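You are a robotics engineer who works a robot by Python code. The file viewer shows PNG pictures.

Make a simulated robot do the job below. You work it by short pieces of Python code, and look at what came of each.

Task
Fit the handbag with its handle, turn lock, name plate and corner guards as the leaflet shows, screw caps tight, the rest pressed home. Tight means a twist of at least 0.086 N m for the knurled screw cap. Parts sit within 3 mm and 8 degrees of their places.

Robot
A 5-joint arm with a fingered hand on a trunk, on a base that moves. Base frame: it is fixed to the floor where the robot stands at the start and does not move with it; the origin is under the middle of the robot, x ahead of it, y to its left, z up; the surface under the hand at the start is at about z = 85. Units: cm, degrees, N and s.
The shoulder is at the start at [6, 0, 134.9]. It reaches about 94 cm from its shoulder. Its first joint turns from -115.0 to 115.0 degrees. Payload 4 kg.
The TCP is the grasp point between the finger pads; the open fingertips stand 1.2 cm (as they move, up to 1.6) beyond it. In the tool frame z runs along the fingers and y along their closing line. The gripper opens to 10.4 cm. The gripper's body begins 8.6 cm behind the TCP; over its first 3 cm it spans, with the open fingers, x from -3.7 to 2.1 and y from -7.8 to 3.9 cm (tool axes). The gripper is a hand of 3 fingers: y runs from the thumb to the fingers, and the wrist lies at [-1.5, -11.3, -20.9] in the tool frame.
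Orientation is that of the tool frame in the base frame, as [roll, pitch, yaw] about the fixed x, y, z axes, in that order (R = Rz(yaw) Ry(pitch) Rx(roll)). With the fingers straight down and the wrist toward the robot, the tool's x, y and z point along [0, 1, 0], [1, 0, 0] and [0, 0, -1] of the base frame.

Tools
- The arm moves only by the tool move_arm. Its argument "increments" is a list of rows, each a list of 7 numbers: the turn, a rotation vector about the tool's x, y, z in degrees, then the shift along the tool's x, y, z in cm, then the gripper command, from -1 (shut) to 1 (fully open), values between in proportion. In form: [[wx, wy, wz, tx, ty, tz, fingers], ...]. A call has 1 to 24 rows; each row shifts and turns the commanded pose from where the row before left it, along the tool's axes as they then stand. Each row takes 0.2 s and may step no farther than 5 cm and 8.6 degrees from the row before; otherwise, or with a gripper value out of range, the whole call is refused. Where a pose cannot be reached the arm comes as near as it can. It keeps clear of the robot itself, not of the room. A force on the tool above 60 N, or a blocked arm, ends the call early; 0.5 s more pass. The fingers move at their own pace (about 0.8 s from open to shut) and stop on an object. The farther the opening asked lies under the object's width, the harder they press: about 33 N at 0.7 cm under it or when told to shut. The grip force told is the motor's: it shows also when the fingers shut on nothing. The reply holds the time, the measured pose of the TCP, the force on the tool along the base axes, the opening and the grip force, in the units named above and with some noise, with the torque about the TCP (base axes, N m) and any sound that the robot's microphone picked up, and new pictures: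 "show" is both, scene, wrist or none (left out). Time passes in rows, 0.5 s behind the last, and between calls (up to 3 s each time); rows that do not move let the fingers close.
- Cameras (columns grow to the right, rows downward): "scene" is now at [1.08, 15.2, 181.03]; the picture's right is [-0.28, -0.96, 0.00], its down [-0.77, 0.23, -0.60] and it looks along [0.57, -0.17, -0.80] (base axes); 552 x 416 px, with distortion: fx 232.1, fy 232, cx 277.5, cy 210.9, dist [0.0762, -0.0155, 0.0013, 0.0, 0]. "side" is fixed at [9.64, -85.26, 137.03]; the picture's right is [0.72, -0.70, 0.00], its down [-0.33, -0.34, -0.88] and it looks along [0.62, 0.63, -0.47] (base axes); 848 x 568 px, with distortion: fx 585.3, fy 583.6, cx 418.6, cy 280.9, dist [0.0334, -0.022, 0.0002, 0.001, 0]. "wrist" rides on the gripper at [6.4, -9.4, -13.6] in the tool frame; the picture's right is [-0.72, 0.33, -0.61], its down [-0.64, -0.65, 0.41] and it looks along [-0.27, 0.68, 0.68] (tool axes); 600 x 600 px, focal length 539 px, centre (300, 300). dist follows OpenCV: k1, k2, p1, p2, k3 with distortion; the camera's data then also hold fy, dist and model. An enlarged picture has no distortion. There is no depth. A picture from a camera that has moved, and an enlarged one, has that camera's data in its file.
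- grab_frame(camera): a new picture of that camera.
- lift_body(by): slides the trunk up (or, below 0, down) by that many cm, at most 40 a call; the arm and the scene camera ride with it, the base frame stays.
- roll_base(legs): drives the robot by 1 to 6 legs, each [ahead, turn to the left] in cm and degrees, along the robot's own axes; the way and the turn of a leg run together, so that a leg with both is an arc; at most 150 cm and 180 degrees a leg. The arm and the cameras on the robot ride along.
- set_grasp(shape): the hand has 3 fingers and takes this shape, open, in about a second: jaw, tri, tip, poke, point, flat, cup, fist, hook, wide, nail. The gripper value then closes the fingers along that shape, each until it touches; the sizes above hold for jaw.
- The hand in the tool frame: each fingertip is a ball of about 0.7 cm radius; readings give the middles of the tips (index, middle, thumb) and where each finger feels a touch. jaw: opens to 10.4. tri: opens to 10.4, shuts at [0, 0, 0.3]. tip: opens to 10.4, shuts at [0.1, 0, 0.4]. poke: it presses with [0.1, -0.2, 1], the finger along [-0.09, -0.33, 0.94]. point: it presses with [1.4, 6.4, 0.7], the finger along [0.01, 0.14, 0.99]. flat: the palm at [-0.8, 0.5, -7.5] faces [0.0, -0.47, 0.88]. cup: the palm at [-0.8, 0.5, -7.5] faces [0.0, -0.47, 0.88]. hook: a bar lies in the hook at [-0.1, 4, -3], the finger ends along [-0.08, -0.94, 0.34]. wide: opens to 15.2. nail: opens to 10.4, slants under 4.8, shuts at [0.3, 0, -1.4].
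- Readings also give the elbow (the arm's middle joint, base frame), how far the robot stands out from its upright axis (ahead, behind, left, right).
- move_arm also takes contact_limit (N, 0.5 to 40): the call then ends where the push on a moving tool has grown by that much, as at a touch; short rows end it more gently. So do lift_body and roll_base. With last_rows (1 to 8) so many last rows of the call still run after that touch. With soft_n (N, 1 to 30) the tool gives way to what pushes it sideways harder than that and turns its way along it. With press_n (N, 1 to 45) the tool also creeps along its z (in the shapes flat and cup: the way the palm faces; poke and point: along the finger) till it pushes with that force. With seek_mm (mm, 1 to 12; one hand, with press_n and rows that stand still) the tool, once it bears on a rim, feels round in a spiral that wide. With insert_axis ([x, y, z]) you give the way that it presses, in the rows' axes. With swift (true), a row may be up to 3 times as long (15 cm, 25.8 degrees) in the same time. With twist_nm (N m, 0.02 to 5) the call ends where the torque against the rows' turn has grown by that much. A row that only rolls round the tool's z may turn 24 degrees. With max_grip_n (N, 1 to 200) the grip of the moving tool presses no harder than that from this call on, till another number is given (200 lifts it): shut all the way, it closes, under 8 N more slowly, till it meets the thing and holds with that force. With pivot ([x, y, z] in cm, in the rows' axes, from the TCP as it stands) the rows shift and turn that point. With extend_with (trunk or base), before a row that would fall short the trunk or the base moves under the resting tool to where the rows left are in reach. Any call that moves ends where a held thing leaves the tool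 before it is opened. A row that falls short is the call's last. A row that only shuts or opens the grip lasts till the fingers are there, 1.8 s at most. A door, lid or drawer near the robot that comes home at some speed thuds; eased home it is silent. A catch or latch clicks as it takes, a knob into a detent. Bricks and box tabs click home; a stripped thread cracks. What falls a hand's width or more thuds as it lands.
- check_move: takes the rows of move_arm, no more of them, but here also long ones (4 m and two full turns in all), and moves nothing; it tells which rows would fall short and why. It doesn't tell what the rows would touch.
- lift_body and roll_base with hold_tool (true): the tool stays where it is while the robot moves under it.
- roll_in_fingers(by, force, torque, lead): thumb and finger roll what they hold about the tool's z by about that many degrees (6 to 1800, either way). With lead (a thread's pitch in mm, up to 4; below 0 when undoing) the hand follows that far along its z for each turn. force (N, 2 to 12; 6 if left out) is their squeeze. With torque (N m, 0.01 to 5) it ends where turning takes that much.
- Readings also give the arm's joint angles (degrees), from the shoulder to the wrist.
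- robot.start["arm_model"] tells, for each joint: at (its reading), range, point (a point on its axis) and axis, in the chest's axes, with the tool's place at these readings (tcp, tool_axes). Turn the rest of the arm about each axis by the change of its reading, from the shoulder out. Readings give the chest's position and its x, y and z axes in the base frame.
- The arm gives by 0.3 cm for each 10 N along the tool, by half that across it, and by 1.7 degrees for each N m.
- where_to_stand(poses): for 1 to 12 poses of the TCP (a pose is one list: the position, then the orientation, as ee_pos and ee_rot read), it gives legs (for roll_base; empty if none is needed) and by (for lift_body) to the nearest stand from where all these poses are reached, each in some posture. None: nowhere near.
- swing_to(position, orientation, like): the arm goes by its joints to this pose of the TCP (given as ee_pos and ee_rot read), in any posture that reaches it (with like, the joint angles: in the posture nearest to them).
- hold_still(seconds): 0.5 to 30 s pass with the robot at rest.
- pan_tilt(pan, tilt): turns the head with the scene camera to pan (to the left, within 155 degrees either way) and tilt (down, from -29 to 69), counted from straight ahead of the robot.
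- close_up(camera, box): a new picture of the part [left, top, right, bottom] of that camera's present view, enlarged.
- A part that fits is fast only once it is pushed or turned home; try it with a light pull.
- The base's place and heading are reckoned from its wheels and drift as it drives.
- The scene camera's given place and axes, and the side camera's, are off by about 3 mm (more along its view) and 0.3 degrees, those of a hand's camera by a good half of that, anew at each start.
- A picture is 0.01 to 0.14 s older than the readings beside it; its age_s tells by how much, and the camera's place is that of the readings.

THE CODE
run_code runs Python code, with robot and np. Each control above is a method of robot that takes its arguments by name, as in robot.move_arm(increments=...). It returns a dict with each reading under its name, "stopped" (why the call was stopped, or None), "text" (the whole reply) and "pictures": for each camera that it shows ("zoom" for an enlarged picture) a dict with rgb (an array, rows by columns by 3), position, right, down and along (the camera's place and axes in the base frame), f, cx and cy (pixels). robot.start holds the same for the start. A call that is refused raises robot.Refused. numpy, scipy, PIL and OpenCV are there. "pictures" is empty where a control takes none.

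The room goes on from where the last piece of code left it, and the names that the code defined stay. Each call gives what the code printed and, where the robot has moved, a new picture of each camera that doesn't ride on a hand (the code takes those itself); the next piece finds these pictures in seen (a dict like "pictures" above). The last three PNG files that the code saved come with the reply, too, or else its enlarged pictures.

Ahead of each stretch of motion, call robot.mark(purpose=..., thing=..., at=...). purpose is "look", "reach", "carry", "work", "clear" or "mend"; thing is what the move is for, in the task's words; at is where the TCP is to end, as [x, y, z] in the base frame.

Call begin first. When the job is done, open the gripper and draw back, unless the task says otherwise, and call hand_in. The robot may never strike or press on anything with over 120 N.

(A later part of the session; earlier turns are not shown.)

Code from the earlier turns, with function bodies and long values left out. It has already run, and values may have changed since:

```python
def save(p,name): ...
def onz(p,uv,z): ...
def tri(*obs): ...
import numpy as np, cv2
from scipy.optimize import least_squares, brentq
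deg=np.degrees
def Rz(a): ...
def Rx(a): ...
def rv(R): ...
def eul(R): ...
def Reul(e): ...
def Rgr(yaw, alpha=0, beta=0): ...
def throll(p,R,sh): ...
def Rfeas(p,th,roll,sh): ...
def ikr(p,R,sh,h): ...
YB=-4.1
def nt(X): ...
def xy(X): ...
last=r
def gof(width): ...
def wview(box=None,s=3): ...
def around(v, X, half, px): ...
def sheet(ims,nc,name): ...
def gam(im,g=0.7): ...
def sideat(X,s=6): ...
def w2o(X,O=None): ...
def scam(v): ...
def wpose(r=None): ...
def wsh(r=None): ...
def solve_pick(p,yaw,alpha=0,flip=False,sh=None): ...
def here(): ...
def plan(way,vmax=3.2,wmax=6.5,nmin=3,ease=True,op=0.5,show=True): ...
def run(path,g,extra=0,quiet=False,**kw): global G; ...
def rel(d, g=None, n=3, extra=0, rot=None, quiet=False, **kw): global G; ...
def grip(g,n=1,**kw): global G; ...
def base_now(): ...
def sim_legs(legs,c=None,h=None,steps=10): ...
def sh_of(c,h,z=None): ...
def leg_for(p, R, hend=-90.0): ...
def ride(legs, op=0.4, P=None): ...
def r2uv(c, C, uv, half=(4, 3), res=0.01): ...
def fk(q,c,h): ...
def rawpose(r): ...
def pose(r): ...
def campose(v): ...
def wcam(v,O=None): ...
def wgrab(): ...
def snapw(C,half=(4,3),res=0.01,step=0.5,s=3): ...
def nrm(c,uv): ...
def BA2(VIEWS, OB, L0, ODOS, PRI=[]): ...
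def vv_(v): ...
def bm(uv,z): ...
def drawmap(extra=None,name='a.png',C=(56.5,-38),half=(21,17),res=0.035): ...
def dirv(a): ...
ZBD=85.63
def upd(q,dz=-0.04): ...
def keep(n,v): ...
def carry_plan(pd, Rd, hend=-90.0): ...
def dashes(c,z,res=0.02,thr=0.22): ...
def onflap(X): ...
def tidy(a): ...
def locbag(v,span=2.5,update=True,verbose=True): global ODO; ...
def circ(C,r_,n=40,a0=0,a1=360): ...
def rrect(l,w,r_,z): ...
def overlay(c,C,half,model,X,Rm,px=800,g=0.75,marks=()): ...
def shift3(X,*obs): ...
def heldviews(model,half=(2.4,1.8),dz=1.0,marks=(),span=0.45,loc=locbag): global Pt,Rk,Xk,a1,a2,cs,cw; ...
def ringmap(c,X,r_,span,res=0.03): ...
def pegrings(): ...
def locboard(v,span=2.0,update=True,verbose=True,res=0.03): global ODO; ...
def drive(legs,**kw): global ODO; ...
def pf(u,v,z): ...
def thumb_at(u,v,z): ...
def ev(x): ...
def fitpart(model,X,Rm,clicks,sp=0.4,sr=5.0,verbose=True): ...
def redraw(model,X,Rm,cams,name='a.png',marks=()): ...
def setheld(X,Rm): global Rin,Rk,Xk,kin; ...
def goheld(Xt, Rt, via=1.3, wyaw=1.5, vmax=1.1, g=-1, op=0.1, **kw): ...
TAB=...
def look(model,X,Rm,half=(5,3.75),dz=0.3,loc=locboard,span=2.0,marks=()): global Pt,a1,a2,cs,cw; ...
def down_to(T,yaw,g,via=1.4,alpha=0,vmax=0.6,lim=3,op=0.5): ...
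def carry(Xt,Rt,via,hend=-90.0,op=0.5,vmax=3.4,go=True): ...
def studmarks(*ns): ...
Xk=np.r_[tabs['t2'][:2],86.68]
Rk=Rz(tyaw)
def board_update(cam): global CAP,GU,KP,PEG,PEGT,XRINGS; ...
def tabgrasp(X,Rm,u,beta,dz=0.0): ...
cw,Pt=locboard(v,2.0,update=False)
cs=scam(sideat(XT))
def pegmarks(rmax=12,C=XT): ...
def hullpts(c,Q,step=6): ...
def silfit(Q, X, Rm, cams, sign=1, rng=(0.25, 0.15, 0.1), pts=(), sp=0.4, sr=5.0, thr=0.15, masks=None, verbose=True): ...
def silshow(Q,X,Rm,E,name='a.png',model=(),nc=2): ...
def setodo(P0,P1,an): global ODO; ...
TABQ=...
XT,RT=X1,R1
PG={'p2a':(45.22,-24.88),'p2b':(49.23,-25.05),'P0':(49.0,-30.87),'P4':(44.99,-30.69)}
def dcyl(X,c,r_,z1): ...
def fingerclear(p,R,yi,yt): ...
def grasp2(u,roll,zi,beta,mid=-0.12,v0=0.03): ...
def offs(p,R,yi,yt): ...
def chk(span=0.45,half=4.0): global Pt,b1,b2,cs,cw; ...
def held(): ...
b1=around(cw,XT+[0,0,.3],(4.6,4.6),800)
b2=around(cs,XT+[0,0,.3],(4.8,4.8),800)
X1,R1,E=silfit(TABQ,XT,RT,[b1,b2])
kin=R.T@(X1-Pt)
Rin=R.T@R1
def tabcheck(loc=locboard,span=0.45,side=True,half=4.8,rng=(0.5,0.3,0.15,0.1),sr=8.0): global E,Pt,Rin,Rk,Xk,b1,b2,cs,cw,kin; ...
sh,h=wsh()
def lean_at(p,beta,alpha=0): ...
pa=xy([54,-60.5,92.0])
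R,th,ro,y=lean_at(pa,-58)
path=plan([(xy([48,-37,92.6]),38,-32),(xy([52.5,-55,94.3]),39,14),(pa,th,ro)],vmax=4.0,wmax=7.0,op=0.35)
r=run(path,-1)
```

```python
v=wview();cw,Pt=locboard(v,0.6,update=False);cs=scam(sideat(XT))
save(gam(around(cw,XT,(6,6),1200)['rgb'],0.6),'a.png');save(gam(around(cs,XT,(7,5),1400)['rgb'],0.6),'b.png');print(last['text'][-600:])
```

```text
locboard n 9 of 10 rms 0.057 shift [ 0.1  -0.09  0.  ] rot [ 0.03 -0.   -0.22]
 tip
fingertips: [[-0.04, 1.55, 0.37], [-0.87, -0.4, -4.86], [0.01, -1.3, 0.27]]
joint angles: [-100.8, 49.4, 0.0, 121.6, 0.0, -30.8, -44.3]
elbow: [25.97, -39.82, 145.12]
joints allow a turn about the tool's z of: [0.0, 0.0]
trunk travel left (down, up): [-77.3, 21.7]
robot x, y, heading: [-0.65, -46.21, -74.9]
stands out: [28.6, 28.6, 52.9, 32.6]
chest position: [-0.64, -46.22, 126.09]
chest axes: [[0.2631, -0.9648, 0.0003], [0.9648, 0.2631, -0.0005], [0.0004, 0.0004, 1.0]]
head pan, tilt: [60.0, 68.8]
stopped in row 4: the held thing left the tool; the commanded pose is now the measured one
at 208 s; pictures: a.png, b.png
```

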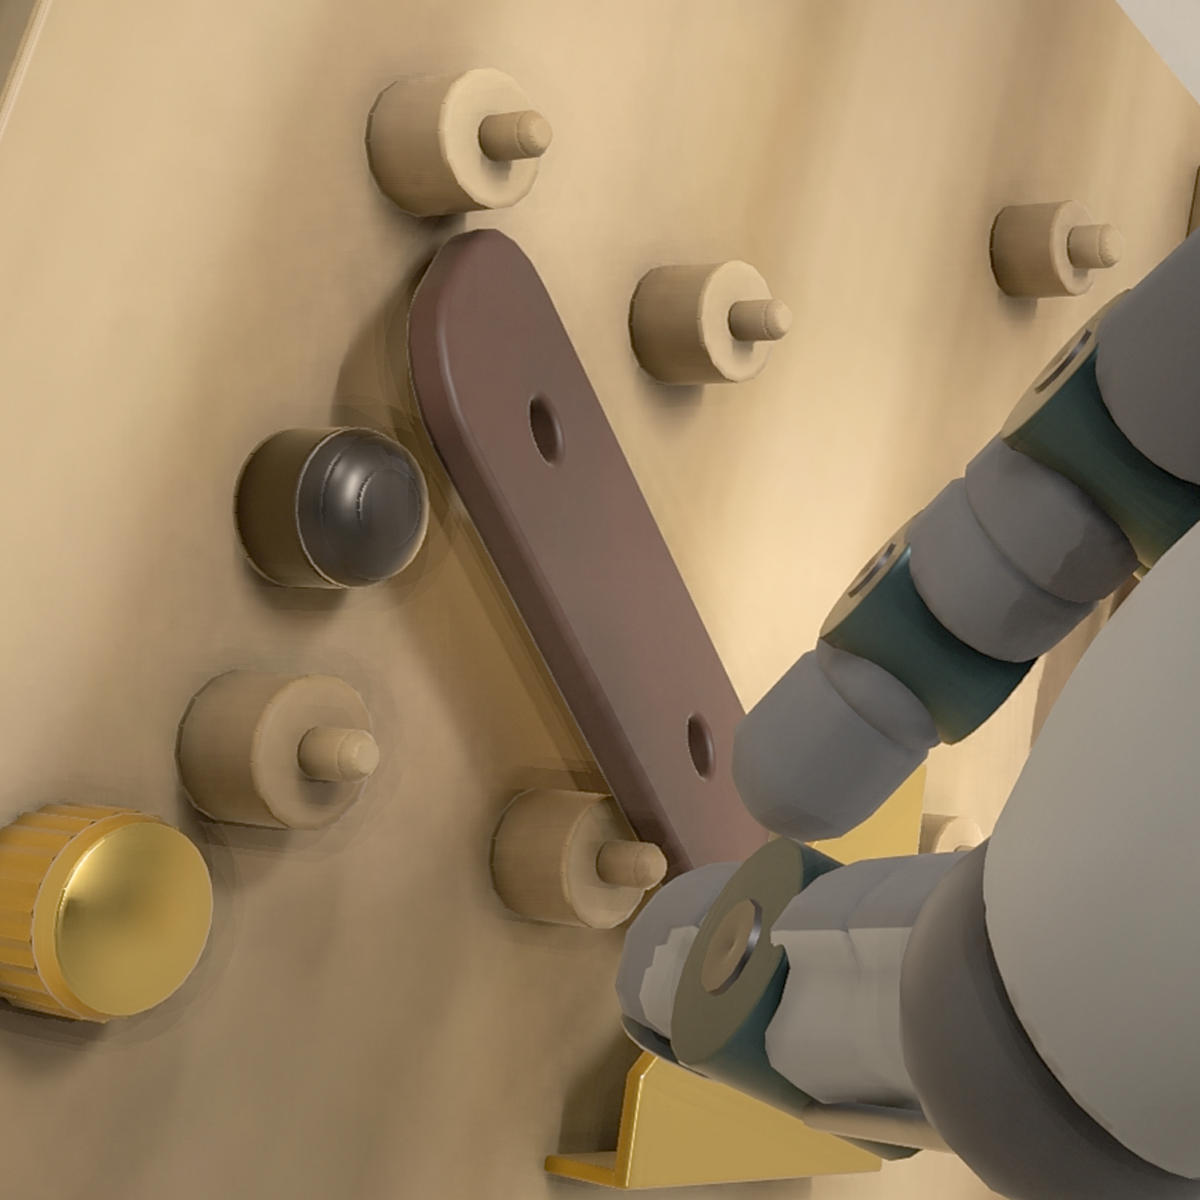

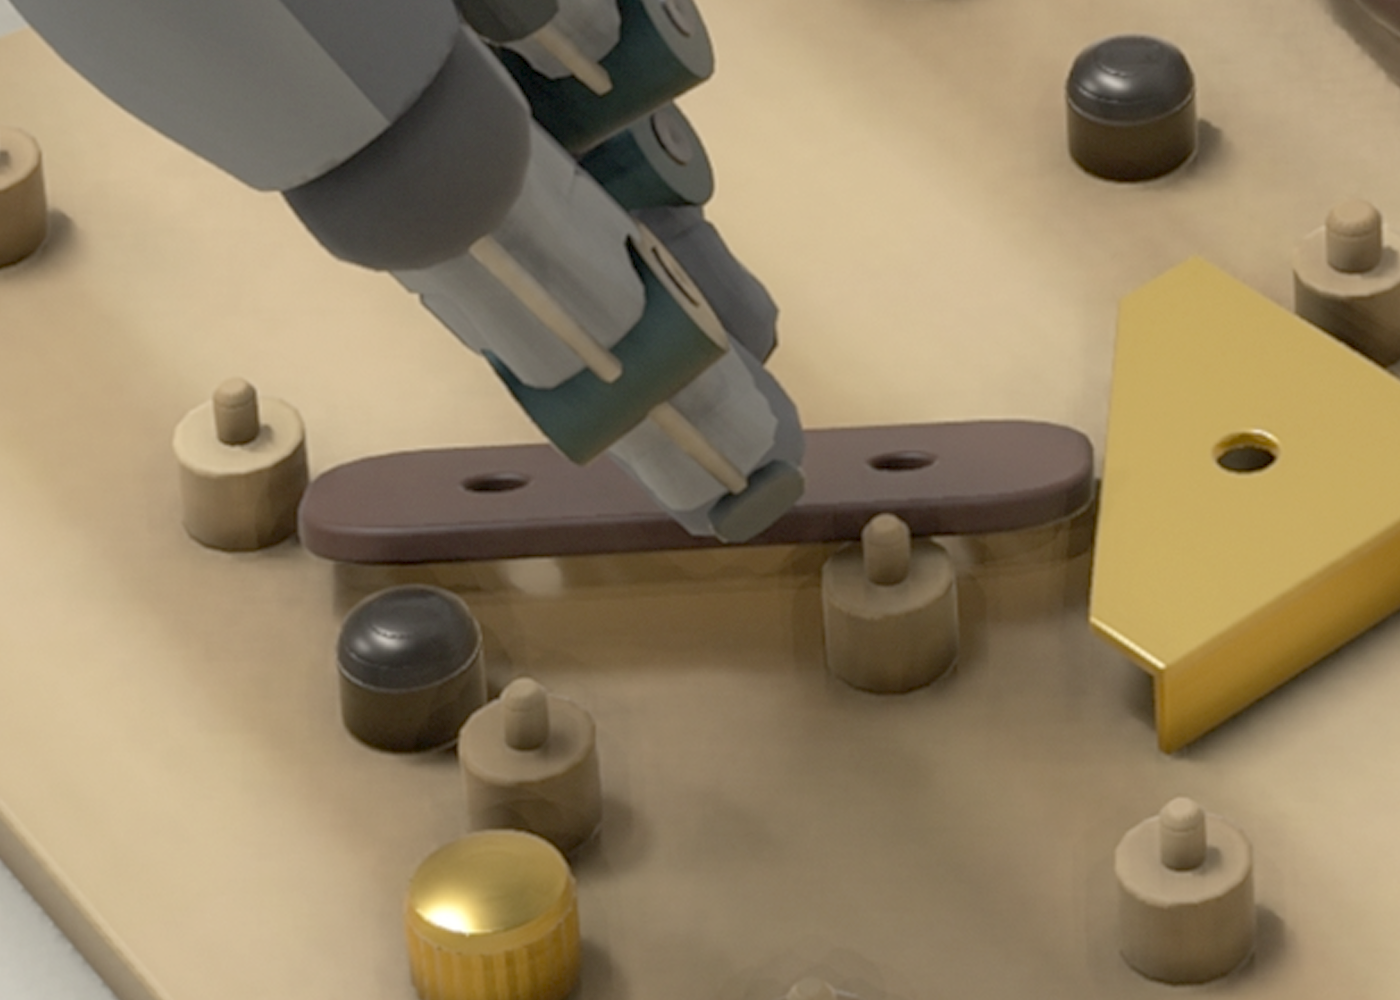

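```python
X0=xy([48.4,-28.3,86.2]);R0=Rz(YB)@Reul([-22,0,-21])
b1=around(cw,X0,(4.8,4.8),800);b2=around(cs,X0,(4.8,4.8),800)
XT,RT,E=silfit(TABQ,X0,R0,[b1,b2],rng=(0.5,0.3,0.15,0.1));silshow(TABQ,XT,RT,E,model=TAB[2:4])
yawT=eul(RT)[2];Hn=XT+RT@[0,1.44,0.02];Hn[2]=ZBD;Uv=dirv(yawT);Vv=dirv(yawT+90)
def uvz(X): d=np.asarray(X)-Hn;return np.array([d@Uv,d@Vv,d[...,2]]).T
print('corners',uvz(XT+np.array([[0,1.5,0.4],[0,1.5,0],[0,-1.5,0],[0,-1.5,0.4],[-2.8,-1.5,0],[2.8,-1.5,0],[-2.8,1.5,0],[2.8,1.5,0]])@RT.T).round(2).tolist())
for k,c in list(PG.items())+[('b2',(44.86,-28.72))]: print(k,uvz(xy([*c,ZBD])).round(2))
print(nt(Pt),nt(wpose()[0]))
```

```text
silfit n [49, 44] med 0.015 -> at [ 48.59 -28.18  85.93] euler [-30.64   5.15 -24.78]
corners [[0.03, 0.25, -0.12], [-0.0, 0.04, -0.46], [0.13, -2.54, 1.06], [0.16, -2.34, 1.4], [-2.66, -2.54, 1.31], [2.92, -2.54, 0.81], [-2.79, 0.04, -0.21], [2.78, 0.04, -0.71]]
p2a [-4.38  0.33  0.  ]
p2b [-0.67  1.86  0.  ]
P0 [ 1.56 -3.52  0.  ]
P4 [-2.15 -5.04  0.  ]
b2 [-3.1  -3.31  0.  ]
[ 46.99 -30.85  90.44] [ 46.89 -30.76  90.44]
at 208 s; pictures: a.png
```

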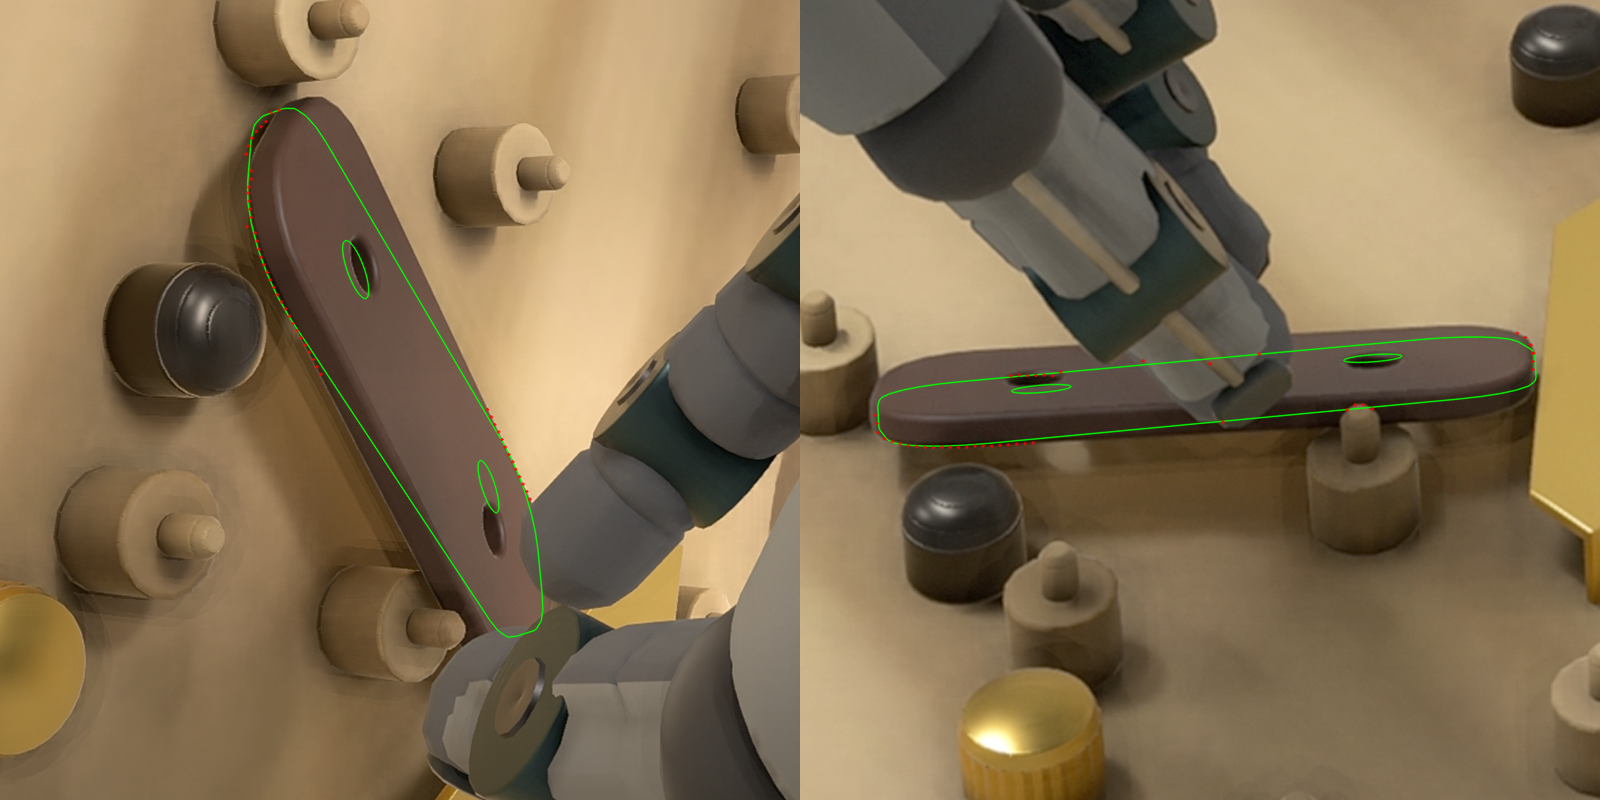

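```python
hn,_=tri((b1,(362,262)),(b2,(234,378)));hf,_=tri((b1,(493,530)),(b2,(573,361)));print(nt(hn),nt(hf),np.linalg.norm(hf-hn))
R0=Rz(deg(np.arctan2(*(hf-hn)[[1,0]])))@Rx(-22);X0=(hn+hf)/2-R0@[0,0,0.37]
P_=[(b1,np.array([-2,0,.37]),(362,262)),(b1,np.array([2,0,.37]),(493,530)),(b2,np.array([-2,0,.37]),(234,378)),(b2,np.array([2,0,.37]),(573,361))]
XT,RT,E=silfit(TABQ,X0,R0,[b1,b2],rng=(0.2,0.12,0.08),pts=P_);silshow(TABQ,XT,RT,E,model=TAB[2:4])
yawT=eul(RT)[2];Hn=XT+RT@[0,1.44,0.02];Hn[2]=ZBD;Uv=dirv(yawT);Vv=dirv(yawT+90)
print('corners',uvz(XT+np.array([[0,1.5,0.4],[0,1.5,0],[0,-1.5,0],[0,-1.5,0.4],[-2.8,-1.5,0],[2.8,-1.5,0],[-2.8,1.5,0],[2.8,1.5,0]])@RT.T).round(2).tolist())
for k,c in list(PG.items())+[('b2',(44.86,-28.72))]: print(k,uvz(xy([*c,ZBD])).round(2))
```

```text
[ 46.86 -27.1   86.58] [ 50.13 -29.47  86.62] 4.039501384108787
silfit n [114, 137] med 0.007 -> at [ 48.43 -28.41  86.24] euler [-23.07  -1.58 -37.06]
corners [[-0.01, 0.2, 0.39], [0.0, 0.05, 0.02], [-0.03, -2.71, 1.19], [-0.04, -2.56, 1.56], [-2.83, -2.71, 1.12], [2.77, -2.71, 1.27], [-2.8, 0.05, -0.06], [2.8, 0.05, 0.1]]
p2a [-4.7  -0.45  0.  ]
p2b [-1.4   1.83  0.  ]
P0 [ 1.93 -2.95  0.  ]
P4 [-1.38 -5.23  0.  ]
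b2 [-2.67 -3.73  0.  ]
at 208 s; pictures: a.png
```

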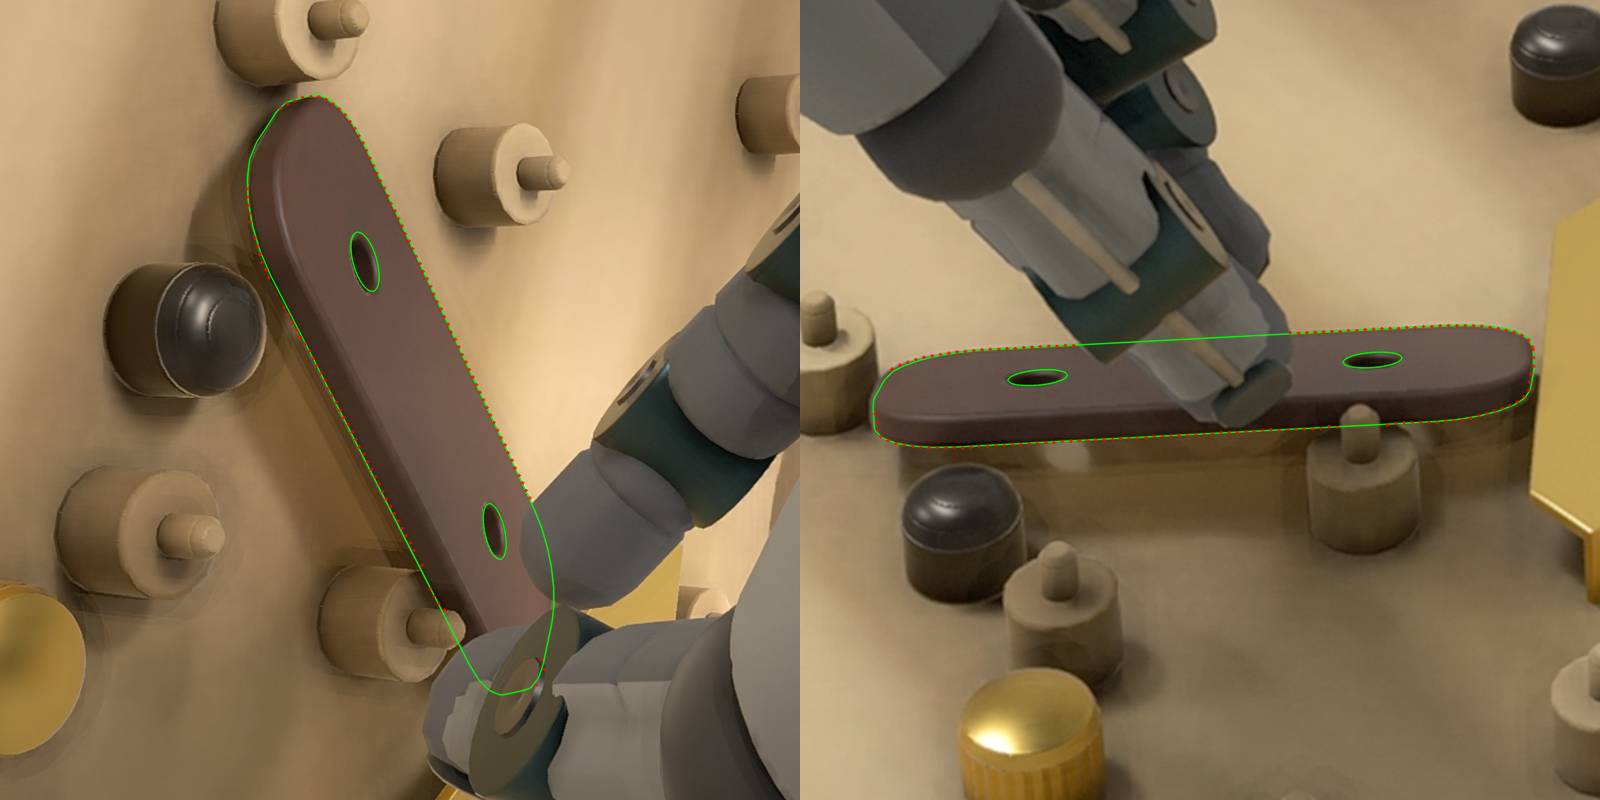

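```python
setodo(wpose()[0],Pt,-0.1);sh,h=wsh()
C=Hn+0.05*Uv-1.39*Vv+[0,0,1.12]
R,th,ro,b=solve_pick(C,yawT+90,-1.5);pG=C-R@np.array([0.02,-0.05,0.35]);R,th,ro,b=solve_pick(pG,yawT+90,-1.5);print(nt(pG),b,fingerclear(pG,R,2.35,-2.45))
robot.mark(purpose='mend',thing='leather tab (lies face down)',at=[float(x) for x in w2o(pG)])
path=plan([(pG+[0,0,2.9],th,ro),(pG+[0,0,1.7],th,ro)],vmax=1.2,wmax=5,nmin=6,op=0.4)
r=run(path,gof(3.45),extra=1,contact_limit=2.5);chk(half=4.5)
print([uvz(Pt+wpose()[1]@np.array(f)).round(2) for f in last['fingertips']])
```

```text
[ 48.38 -28.39  87.08] 21.822603328147277 {'idxp2b': 0.25, 'idxbrd': 0.49, 'thbP4': 0.23, 'thbbrd': 0.36}
rows 6 clear {'fore': 22.6, 'upper': 41.3, 'hand': 14.9, 'cam': 19.4, 'tip': 19.0, 'fing': 15.1} qmin [-102.   50.  117.  -35.  -42.   41.] qmax [-101.1   53.8  120.9  -31.1  -32.7   42.5]
t 210.4 pos [47.62, -28.92, 88.7] rot [178.5, 22.0, 142.2] F [0.7, -0.1, -0.1] M [0.0, -0.01, -0.01] w 3.21 gf 0.0 stop None
  q [-101.8, 53.9, 0.0, 117.4, 0.0, -34.8, -32.8] base [-0.65, -46.23, -74.9] chest [-0.66, -46.27, 126.09] -74.75 tips [[0.0, 2.36, 0.34], [-0.87, -0.4, -4.86], [0.04, -2.54, 0.33]] {"joints allow a turn about the tool's z of": [0.0, 0.0]}
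  nt [ 48.4  -28.41  88.81] err [ 0.02 -0.02  0.02] rot err [-0.13 -0.05  0.13]
locboard n 7 of 7 rms 0.039 shift [-0.03  0.03  0.02] rot [0.01 0.   0.02]
tcp [ 48.37 -28.37  88.83] odo [ 48.4  -28.41  88.81]
tips in tab frame [array([0.12, 1.25, 2.87]), array([ 0.08, -3.2 ,  0.83])]
[array([0.04, 1.02, 2.94]), array([-1.09, -1.87,  8.02]), array([ 0.01, -3.88,  2.81])]
at 210 s; pictures: scene, side, a.png
```

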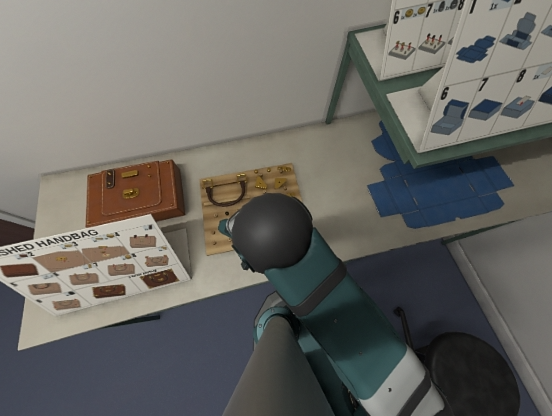

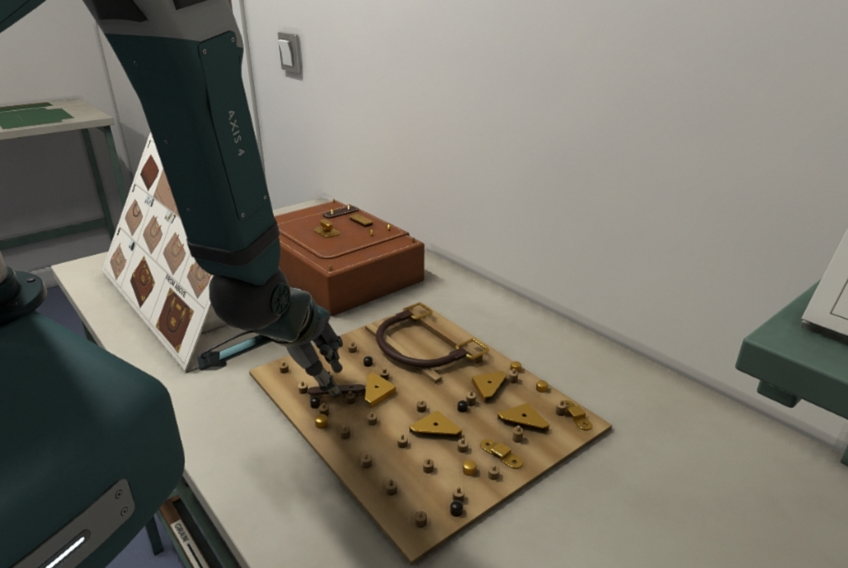

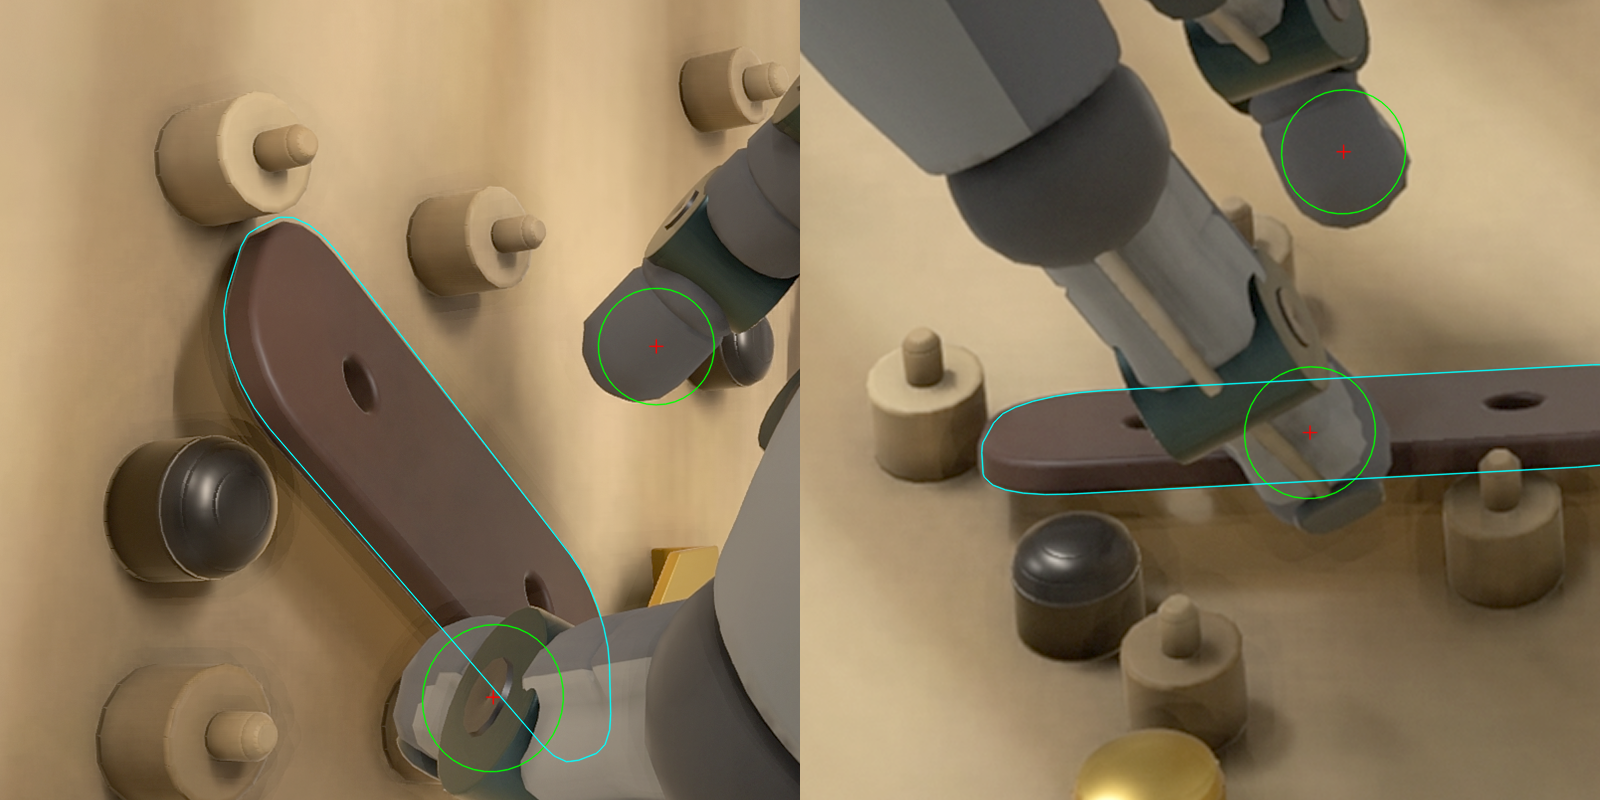

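```python
r=rel(nt(0.15*Uv+0.05*Vv)+[0,0,-1.95],n=9,contact_limit=1.6);chk(half=4.5)
print([uvz(Pt+wpose()[1]@np.array(f)).round(2) for f in last['fingertips']],[None if f is None else uvz(Pt+wpose()[1]@np.array(f)).round(2) for f in last.get('touch') or []])
```

```text
t 212.8 pos [47.73, -28.91, 87.09] rot [178.5, 21.9, 142.0] F [0.2, -0.2, -0.1] M [-0.01, 0.01, 0.04] w 3.25 gf 0.0 stop stopped in row 9: the force on the tool changed by as much as was asked; the commanded pose now lies on the row's line, as far along as the tool got
  q [-101.6, 56.6, 0.0, 115.8, 0.0, -35.8, -32.9] base [-0.65, -46.22, -75.0] chest [-0.67, -46.27, 126.08] -74.75 tips [[0.0, 2.36, 0.34], [-0.87, -0.4, -4.86], [0.04, -2.54, 0.33]] {'touch': [None, None, [0.38, -2.88, 1.21]], "joints allow a turn about the tool's z of": [0.0, 0.0], 'stopped in row 9': "the force on the tool changed by as much as was asked; the commanded pose now lies on the row's line, as far along as the tool got"}
  nt [ 48.52 -28.47  87.19] stop stopped in row 9: the force on the tool changed by as much as was aske
locboard n 5 of 7 rms 0.023 shift [-0.03  0.06 -0.01] rot [-0.02  0.    0.02]
tcp [ 48.49 -28.42  87.19] odo [ 48.52 -28.47  87.19]
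tips in tab frame [array([0.2 , 1.94, 1.37]), array([ 0.16, -2.52, -0.66])]
[array([0.17, 1.06, 1.3 ]), array([-0.97, -1.82,  6.38]), array([ 0.13, -3.83,  1.18])] [None, None, array([ 0.14, -4.15,  0.23])]
at 213 s; pictures: scene, side, a.png
```

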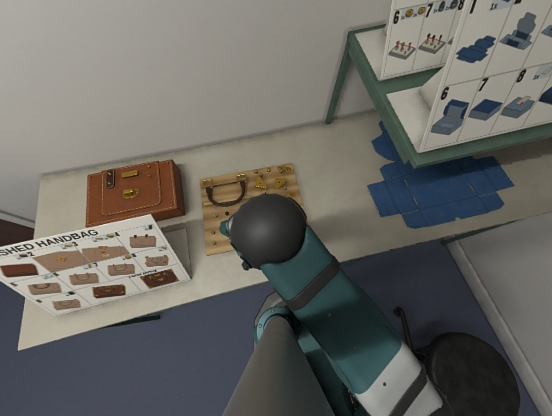

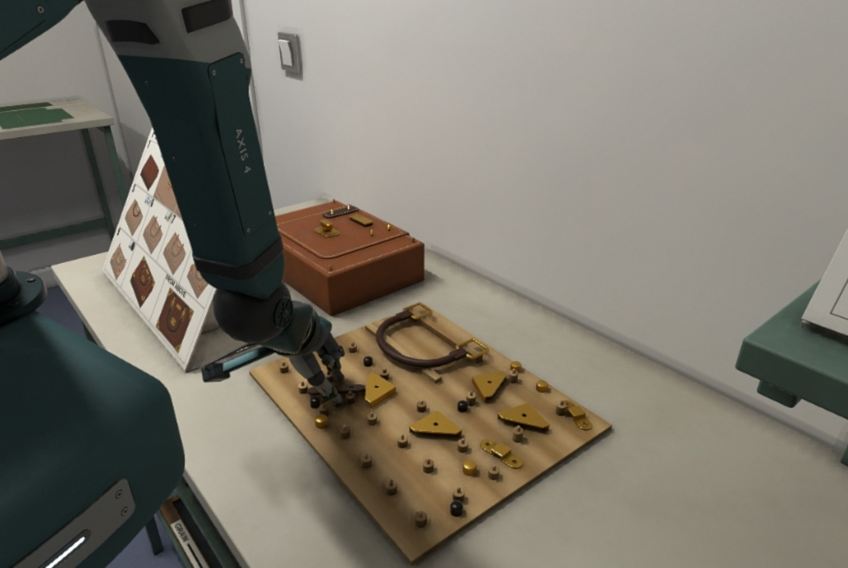

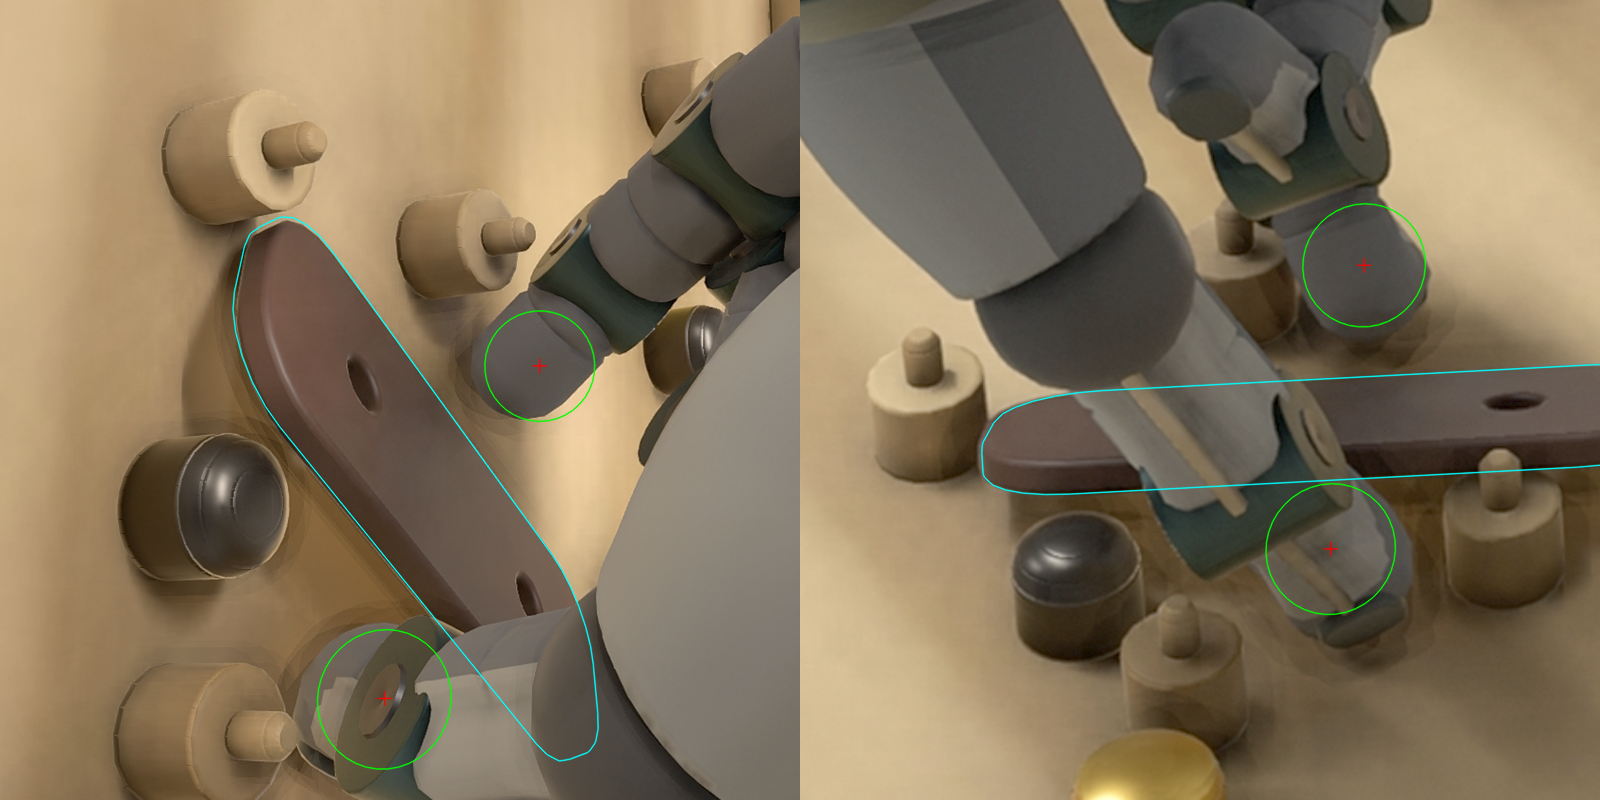

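```python
p,R=wpose();R2,th2,ro2,b=solve_pick(p,yawT+90,-0.3)
r=rel([0,0,-0.03],g=-1,n=1,extra=6,rot=(th2,ro2),max_grip_n=5);held()
def both(C,half=5,loc=locboard,span=0.45,g=0.62):
    global cw,cs,Pt,b1,b2
    v=wview()
    if loc: cw,Pt=loc(v,span,update=False)
    else: cw,Pt=wcam(v),wpose()[0]
    cs=scam(sideat(C));b1=around(cw,C,(half,half),800);b2=around(cs,C,(half,half),800);sheet([gam(b1['rgb'],g),gam(b2['rgb'],g)],2,'a.png')
both(XT+[0,0,0.6])
```

```text
t 214.6 pos [47.71, -28.96, 87.05] rot [179.6, 21.4, 142.2] F [0.5, -0.6, 0.0] M [0.05, 0.02, -0.02] w 0.69 gf 4.3 stop None
  q [-101.6, 56.4, 0.0, 115.4, 0.0, -34.1, -32.8] base [-0.65, -46.22, -74.9] chest [-0.66, -46.27, 126.09] -74.75 tips [[0.08, 1.14, 0.27], [-0.89, -0.37, -4.96], [0.09, -0.53, 0.17]] {'mean force': [0.01, 0.07, 0.21], 'touch': [[0.16, 0.68, 0.25], None, [0.06, 0.17, 0.22]], "joints allow a turn about the tool's z of": [0.0, 0.0]}
  nt [ 48.48 -28.51  87.15] stop None
touch [[0.16, 0.68, 0.25], None, [0.06, 0.17, 0.22]] tips [[0.08, 1.14, 0.27], [-0.89, -0.37, -4.96], [0.09, -0.53, 0.17]] w 0.69
locboard n 5 of 7 rms 0.068 shift [-0.03  0.09 -0.05] rot [ 0.02 -0.01 -0.06]
at 215 s; pictures: scene, side, a.png
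```

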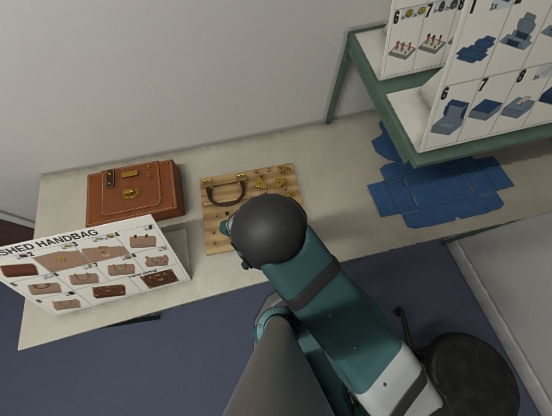

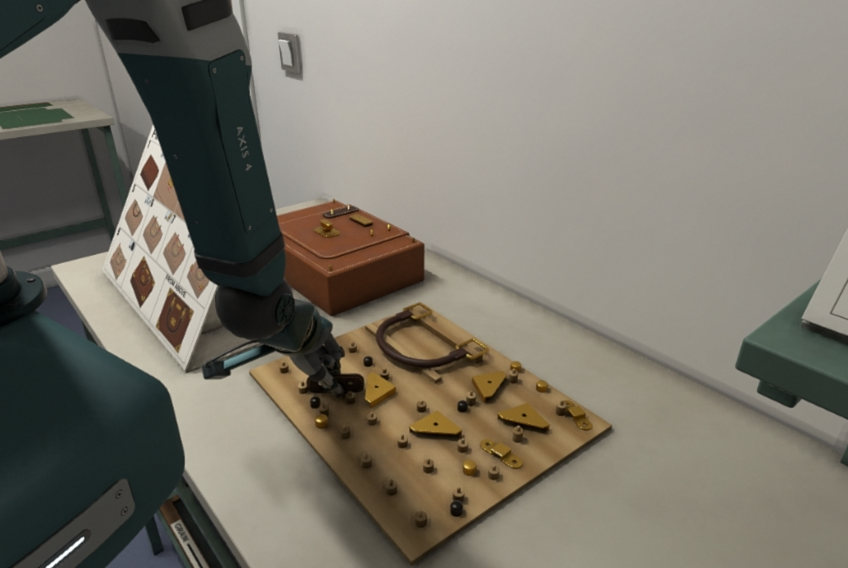

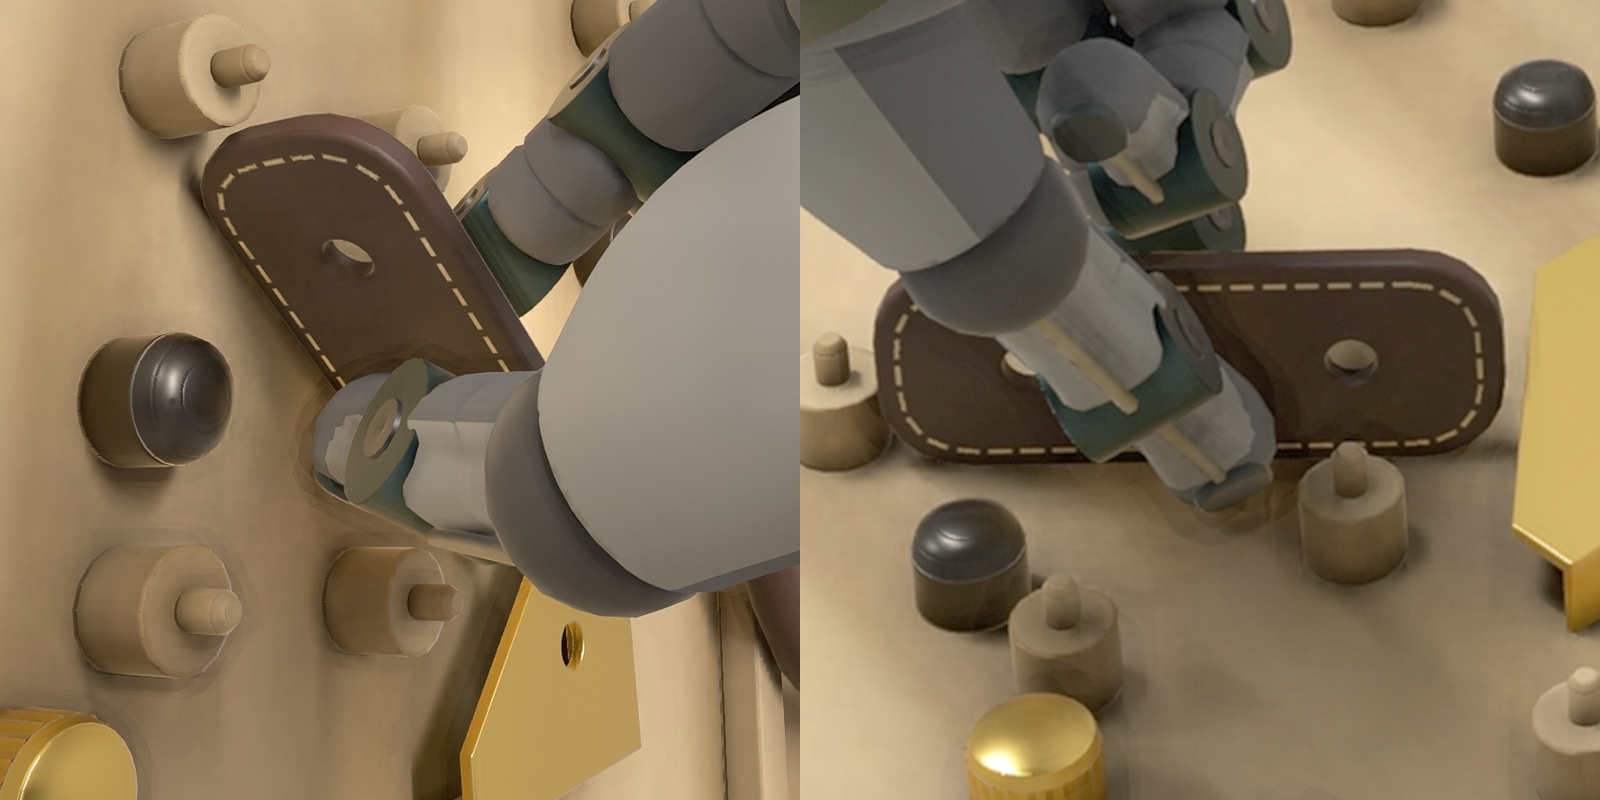

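```python
hn,e1=tri((b1,(347,256)),(b2,(1020-800,367)));hf=onz(b2,(1352-800,362),hn[2]);print(nt(hn),nt(hf),e1,np.linalg.norm(hf-hn))
R0=Rz(deg(np.arctan2(*(hf-hn)[[1,0]])))@Rx(90);X0=(hn+hf)/2-R0@[0,0,0.37]     # model's top face = stitched face
X1,R1,E=silfit(TABQ,X0,R0,[b1,b2],rng=(0.3,0.15,0.08));silshow(TABQ,X1,R1,E,'b.png',model=TAB[2:4]);print('stitched normal',nt(R1[:,2]))
setheld(X1,R1);print(kin,Rin.round(2))
sh,h=wsh();pa=xy([52.5,-63.8,87.6]);Ra=Rfeas(pa,-7,0,sh);W=TABQ@(Ra@Rin).T+pa+Ra@kin
print('lowest tab point',W[:,2].min(),'normal',nt((Ra@Rin)[:,2]),'index centre',nt(pa+Ra@np.array([0.05,1.1,0.55])),ikr(pa,Ra,sh,h))
```

```text
[ 46.82 -26.84  87.23] [ 50.04 -29.43  87.23] [0.011048681414437054, 0.011048681414446513] 4.135813852780089
silfit n [90, 136] med 0.01 -> at [ 48.74 -27.77  87.12] euler [ 88.71   0.8  -37.47]
stitched normal [-0.61 -0.79  0.02]
[ 0.15  0.68 -0.07] [[-0.93 -0.38 -0.01]
 [-0.    0.03 -1.  ]
 [ 0.38 -0.93 -0.03]]
lowest tab point 85.44344295641024 normal [-0.68  0.17  0.72] index centre [ 52.91 -63.86  86.44] {'q': array([-59.46,  67.68,  72.23,  47.12,  -0.  ]), 'off': np.float64(0.0004473490015180095), 'D': np.float64(60.462636475910415), 'elbow': array([ 29.17, -62.55, 135.38]), 'wrist': array([ 53.34, -70.89, 110.53]), 'az': np.float64(-19.04443315032114), 'th': np.float64(-7.0)}
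at 215 s; pictures: b.png
```

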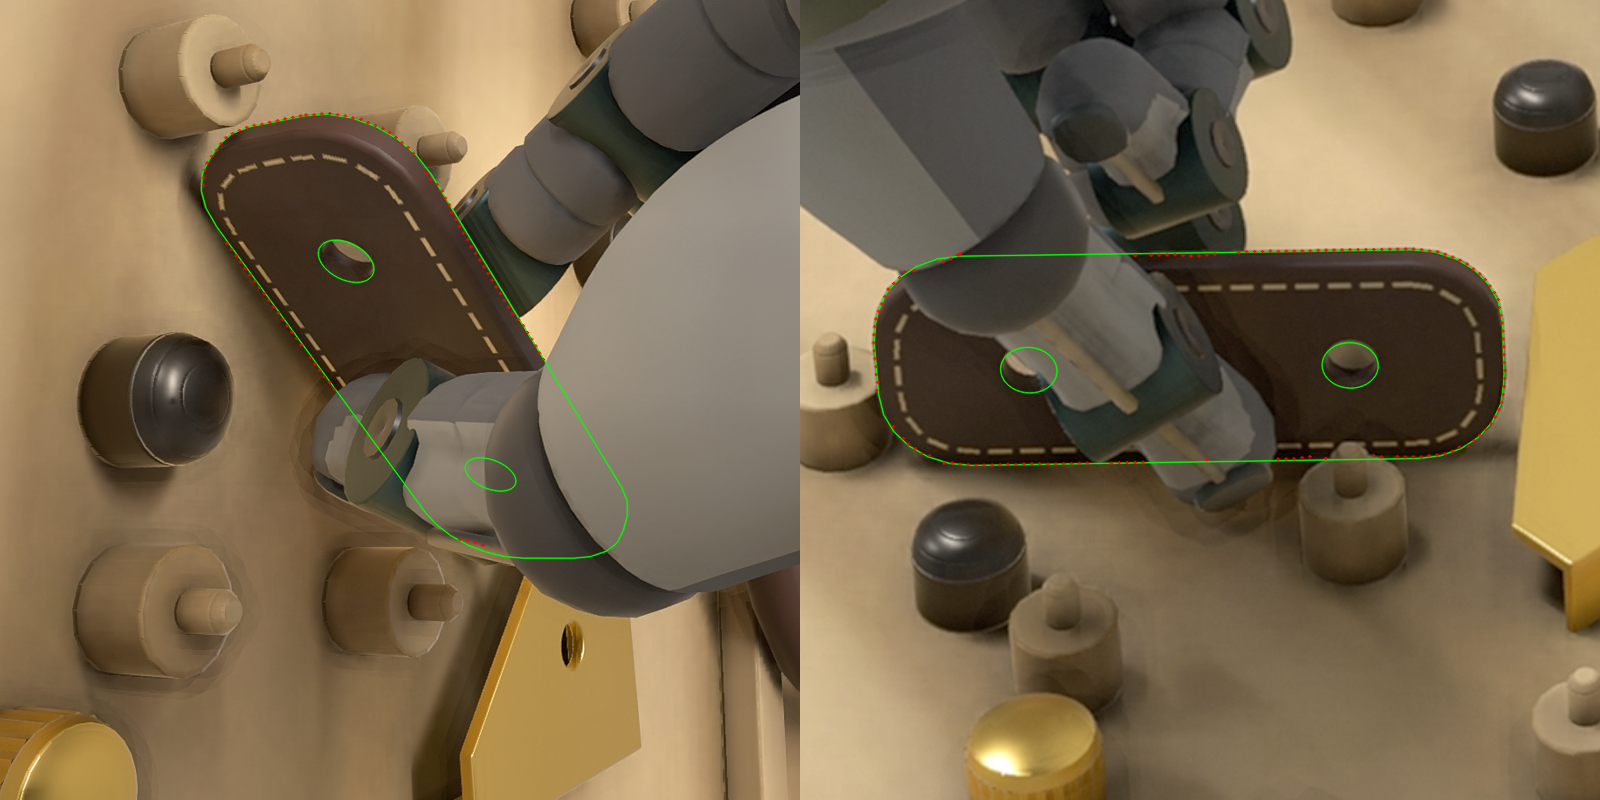

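```python
pa=xy([52.5,-63.8,88.0]);robot.mark(purpose='mend',thing='leather tab (lay it face up on the table)',at=[float(x) for x in w2o(pa-[0,0,0.85])])
p,th,ro=here()
path=plan([(p+[0,0,2.6],th,ro),(xy([49.5,-37,92.2]),28,-27),(xy([52,-57,91.8]),2,-14),(pa+[0,0,1.2],-7,-10),(pa,-7,-10)],vmax=3.6,wmax=6.5,op=0.2)
print([ round(float((TABQ@(R@Rin).T+p+R@kin)[:,2].min()),1) for p,R in path])
r=run(path,-1,max_grip_n=8);held()
if not r['stopped']: tabcheck(loc=None,rng=(0.5,0.3,0.15,0.1),sr=10);print('lowest',(TABQ@Rk.T+Xk)[:,2].min(),'normal',nt(Rk[:,2]))
```

```text
rows 16 clear {'fore': 22.3, 'upper': 41.2, 'hand': 15.0, 'cam': 19.3, 'tip': 19.7, 'fing': 15.3} qmin [-102.   46.   72.  -33.  -33.   42.] qmax [-60.2  67.5 117.9  48.3 -10.   60.6]
[86.9, 88.6, 89.6, 90.1, 90.2, 90.1, 90.0, 89.9, 89.8, 89.7, 89.6, 89.5, 89.1, 88.1, 86.9, 85.8]
t 218.2 pos [51.63, -64.32, 87.73] rot [-135.9, -1.3, 85.2] F [0.1, 0.8, 0.5] M [0.02, 0.02, 0.01] w 0.58 gf 7.7 stop None
  q [-60.1, 68.1, 0.0, 71.3, 0.0, 47.8, -10.1] base [-0.65, -46.22, -74.9] chest [-0.65, -46.28, 126.09] -74.75 tips [[0.16, 1.02, 0.33], [-0.83, -0.23, -5.8], [0.07, -0.42, 0.24]] {'touch': [[0.11, 0.7, 0.31], None, [-0.02, 0.21, 0.19]], "joints allow a turn about the tool's z of": [0.0, 0.0]}
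  nt [ 52.59 -63.83  87.83] err [ 0.09 -0.03 -0.17] rot err [ 0.09  0.18 -0.02]
touch [[0.11, 0.7, 0.31], None, [-0.02, 0.21, 0.19]] tips [[0.16, 1.02, 0.33], [-0.83, -0.23, -5.8], [0.07, -0.42, 0.24]] w 0.58
silfit n [82, 82] med 0.018 -> at [ 53.15 -63.8   87.65] euler [  46.4    15.1  -111.38]
tips in tab frame [array([ 0.11, -0.6 , -0.67]), array([ 0.22, -0.4 ,  0.76])] turn in hand [-3.97 -0.62  3.56]
lowest 85.85550710986628 normal [-0.74  0.1   0.67]
at 218 s; pictures: scene, side, a.png
```

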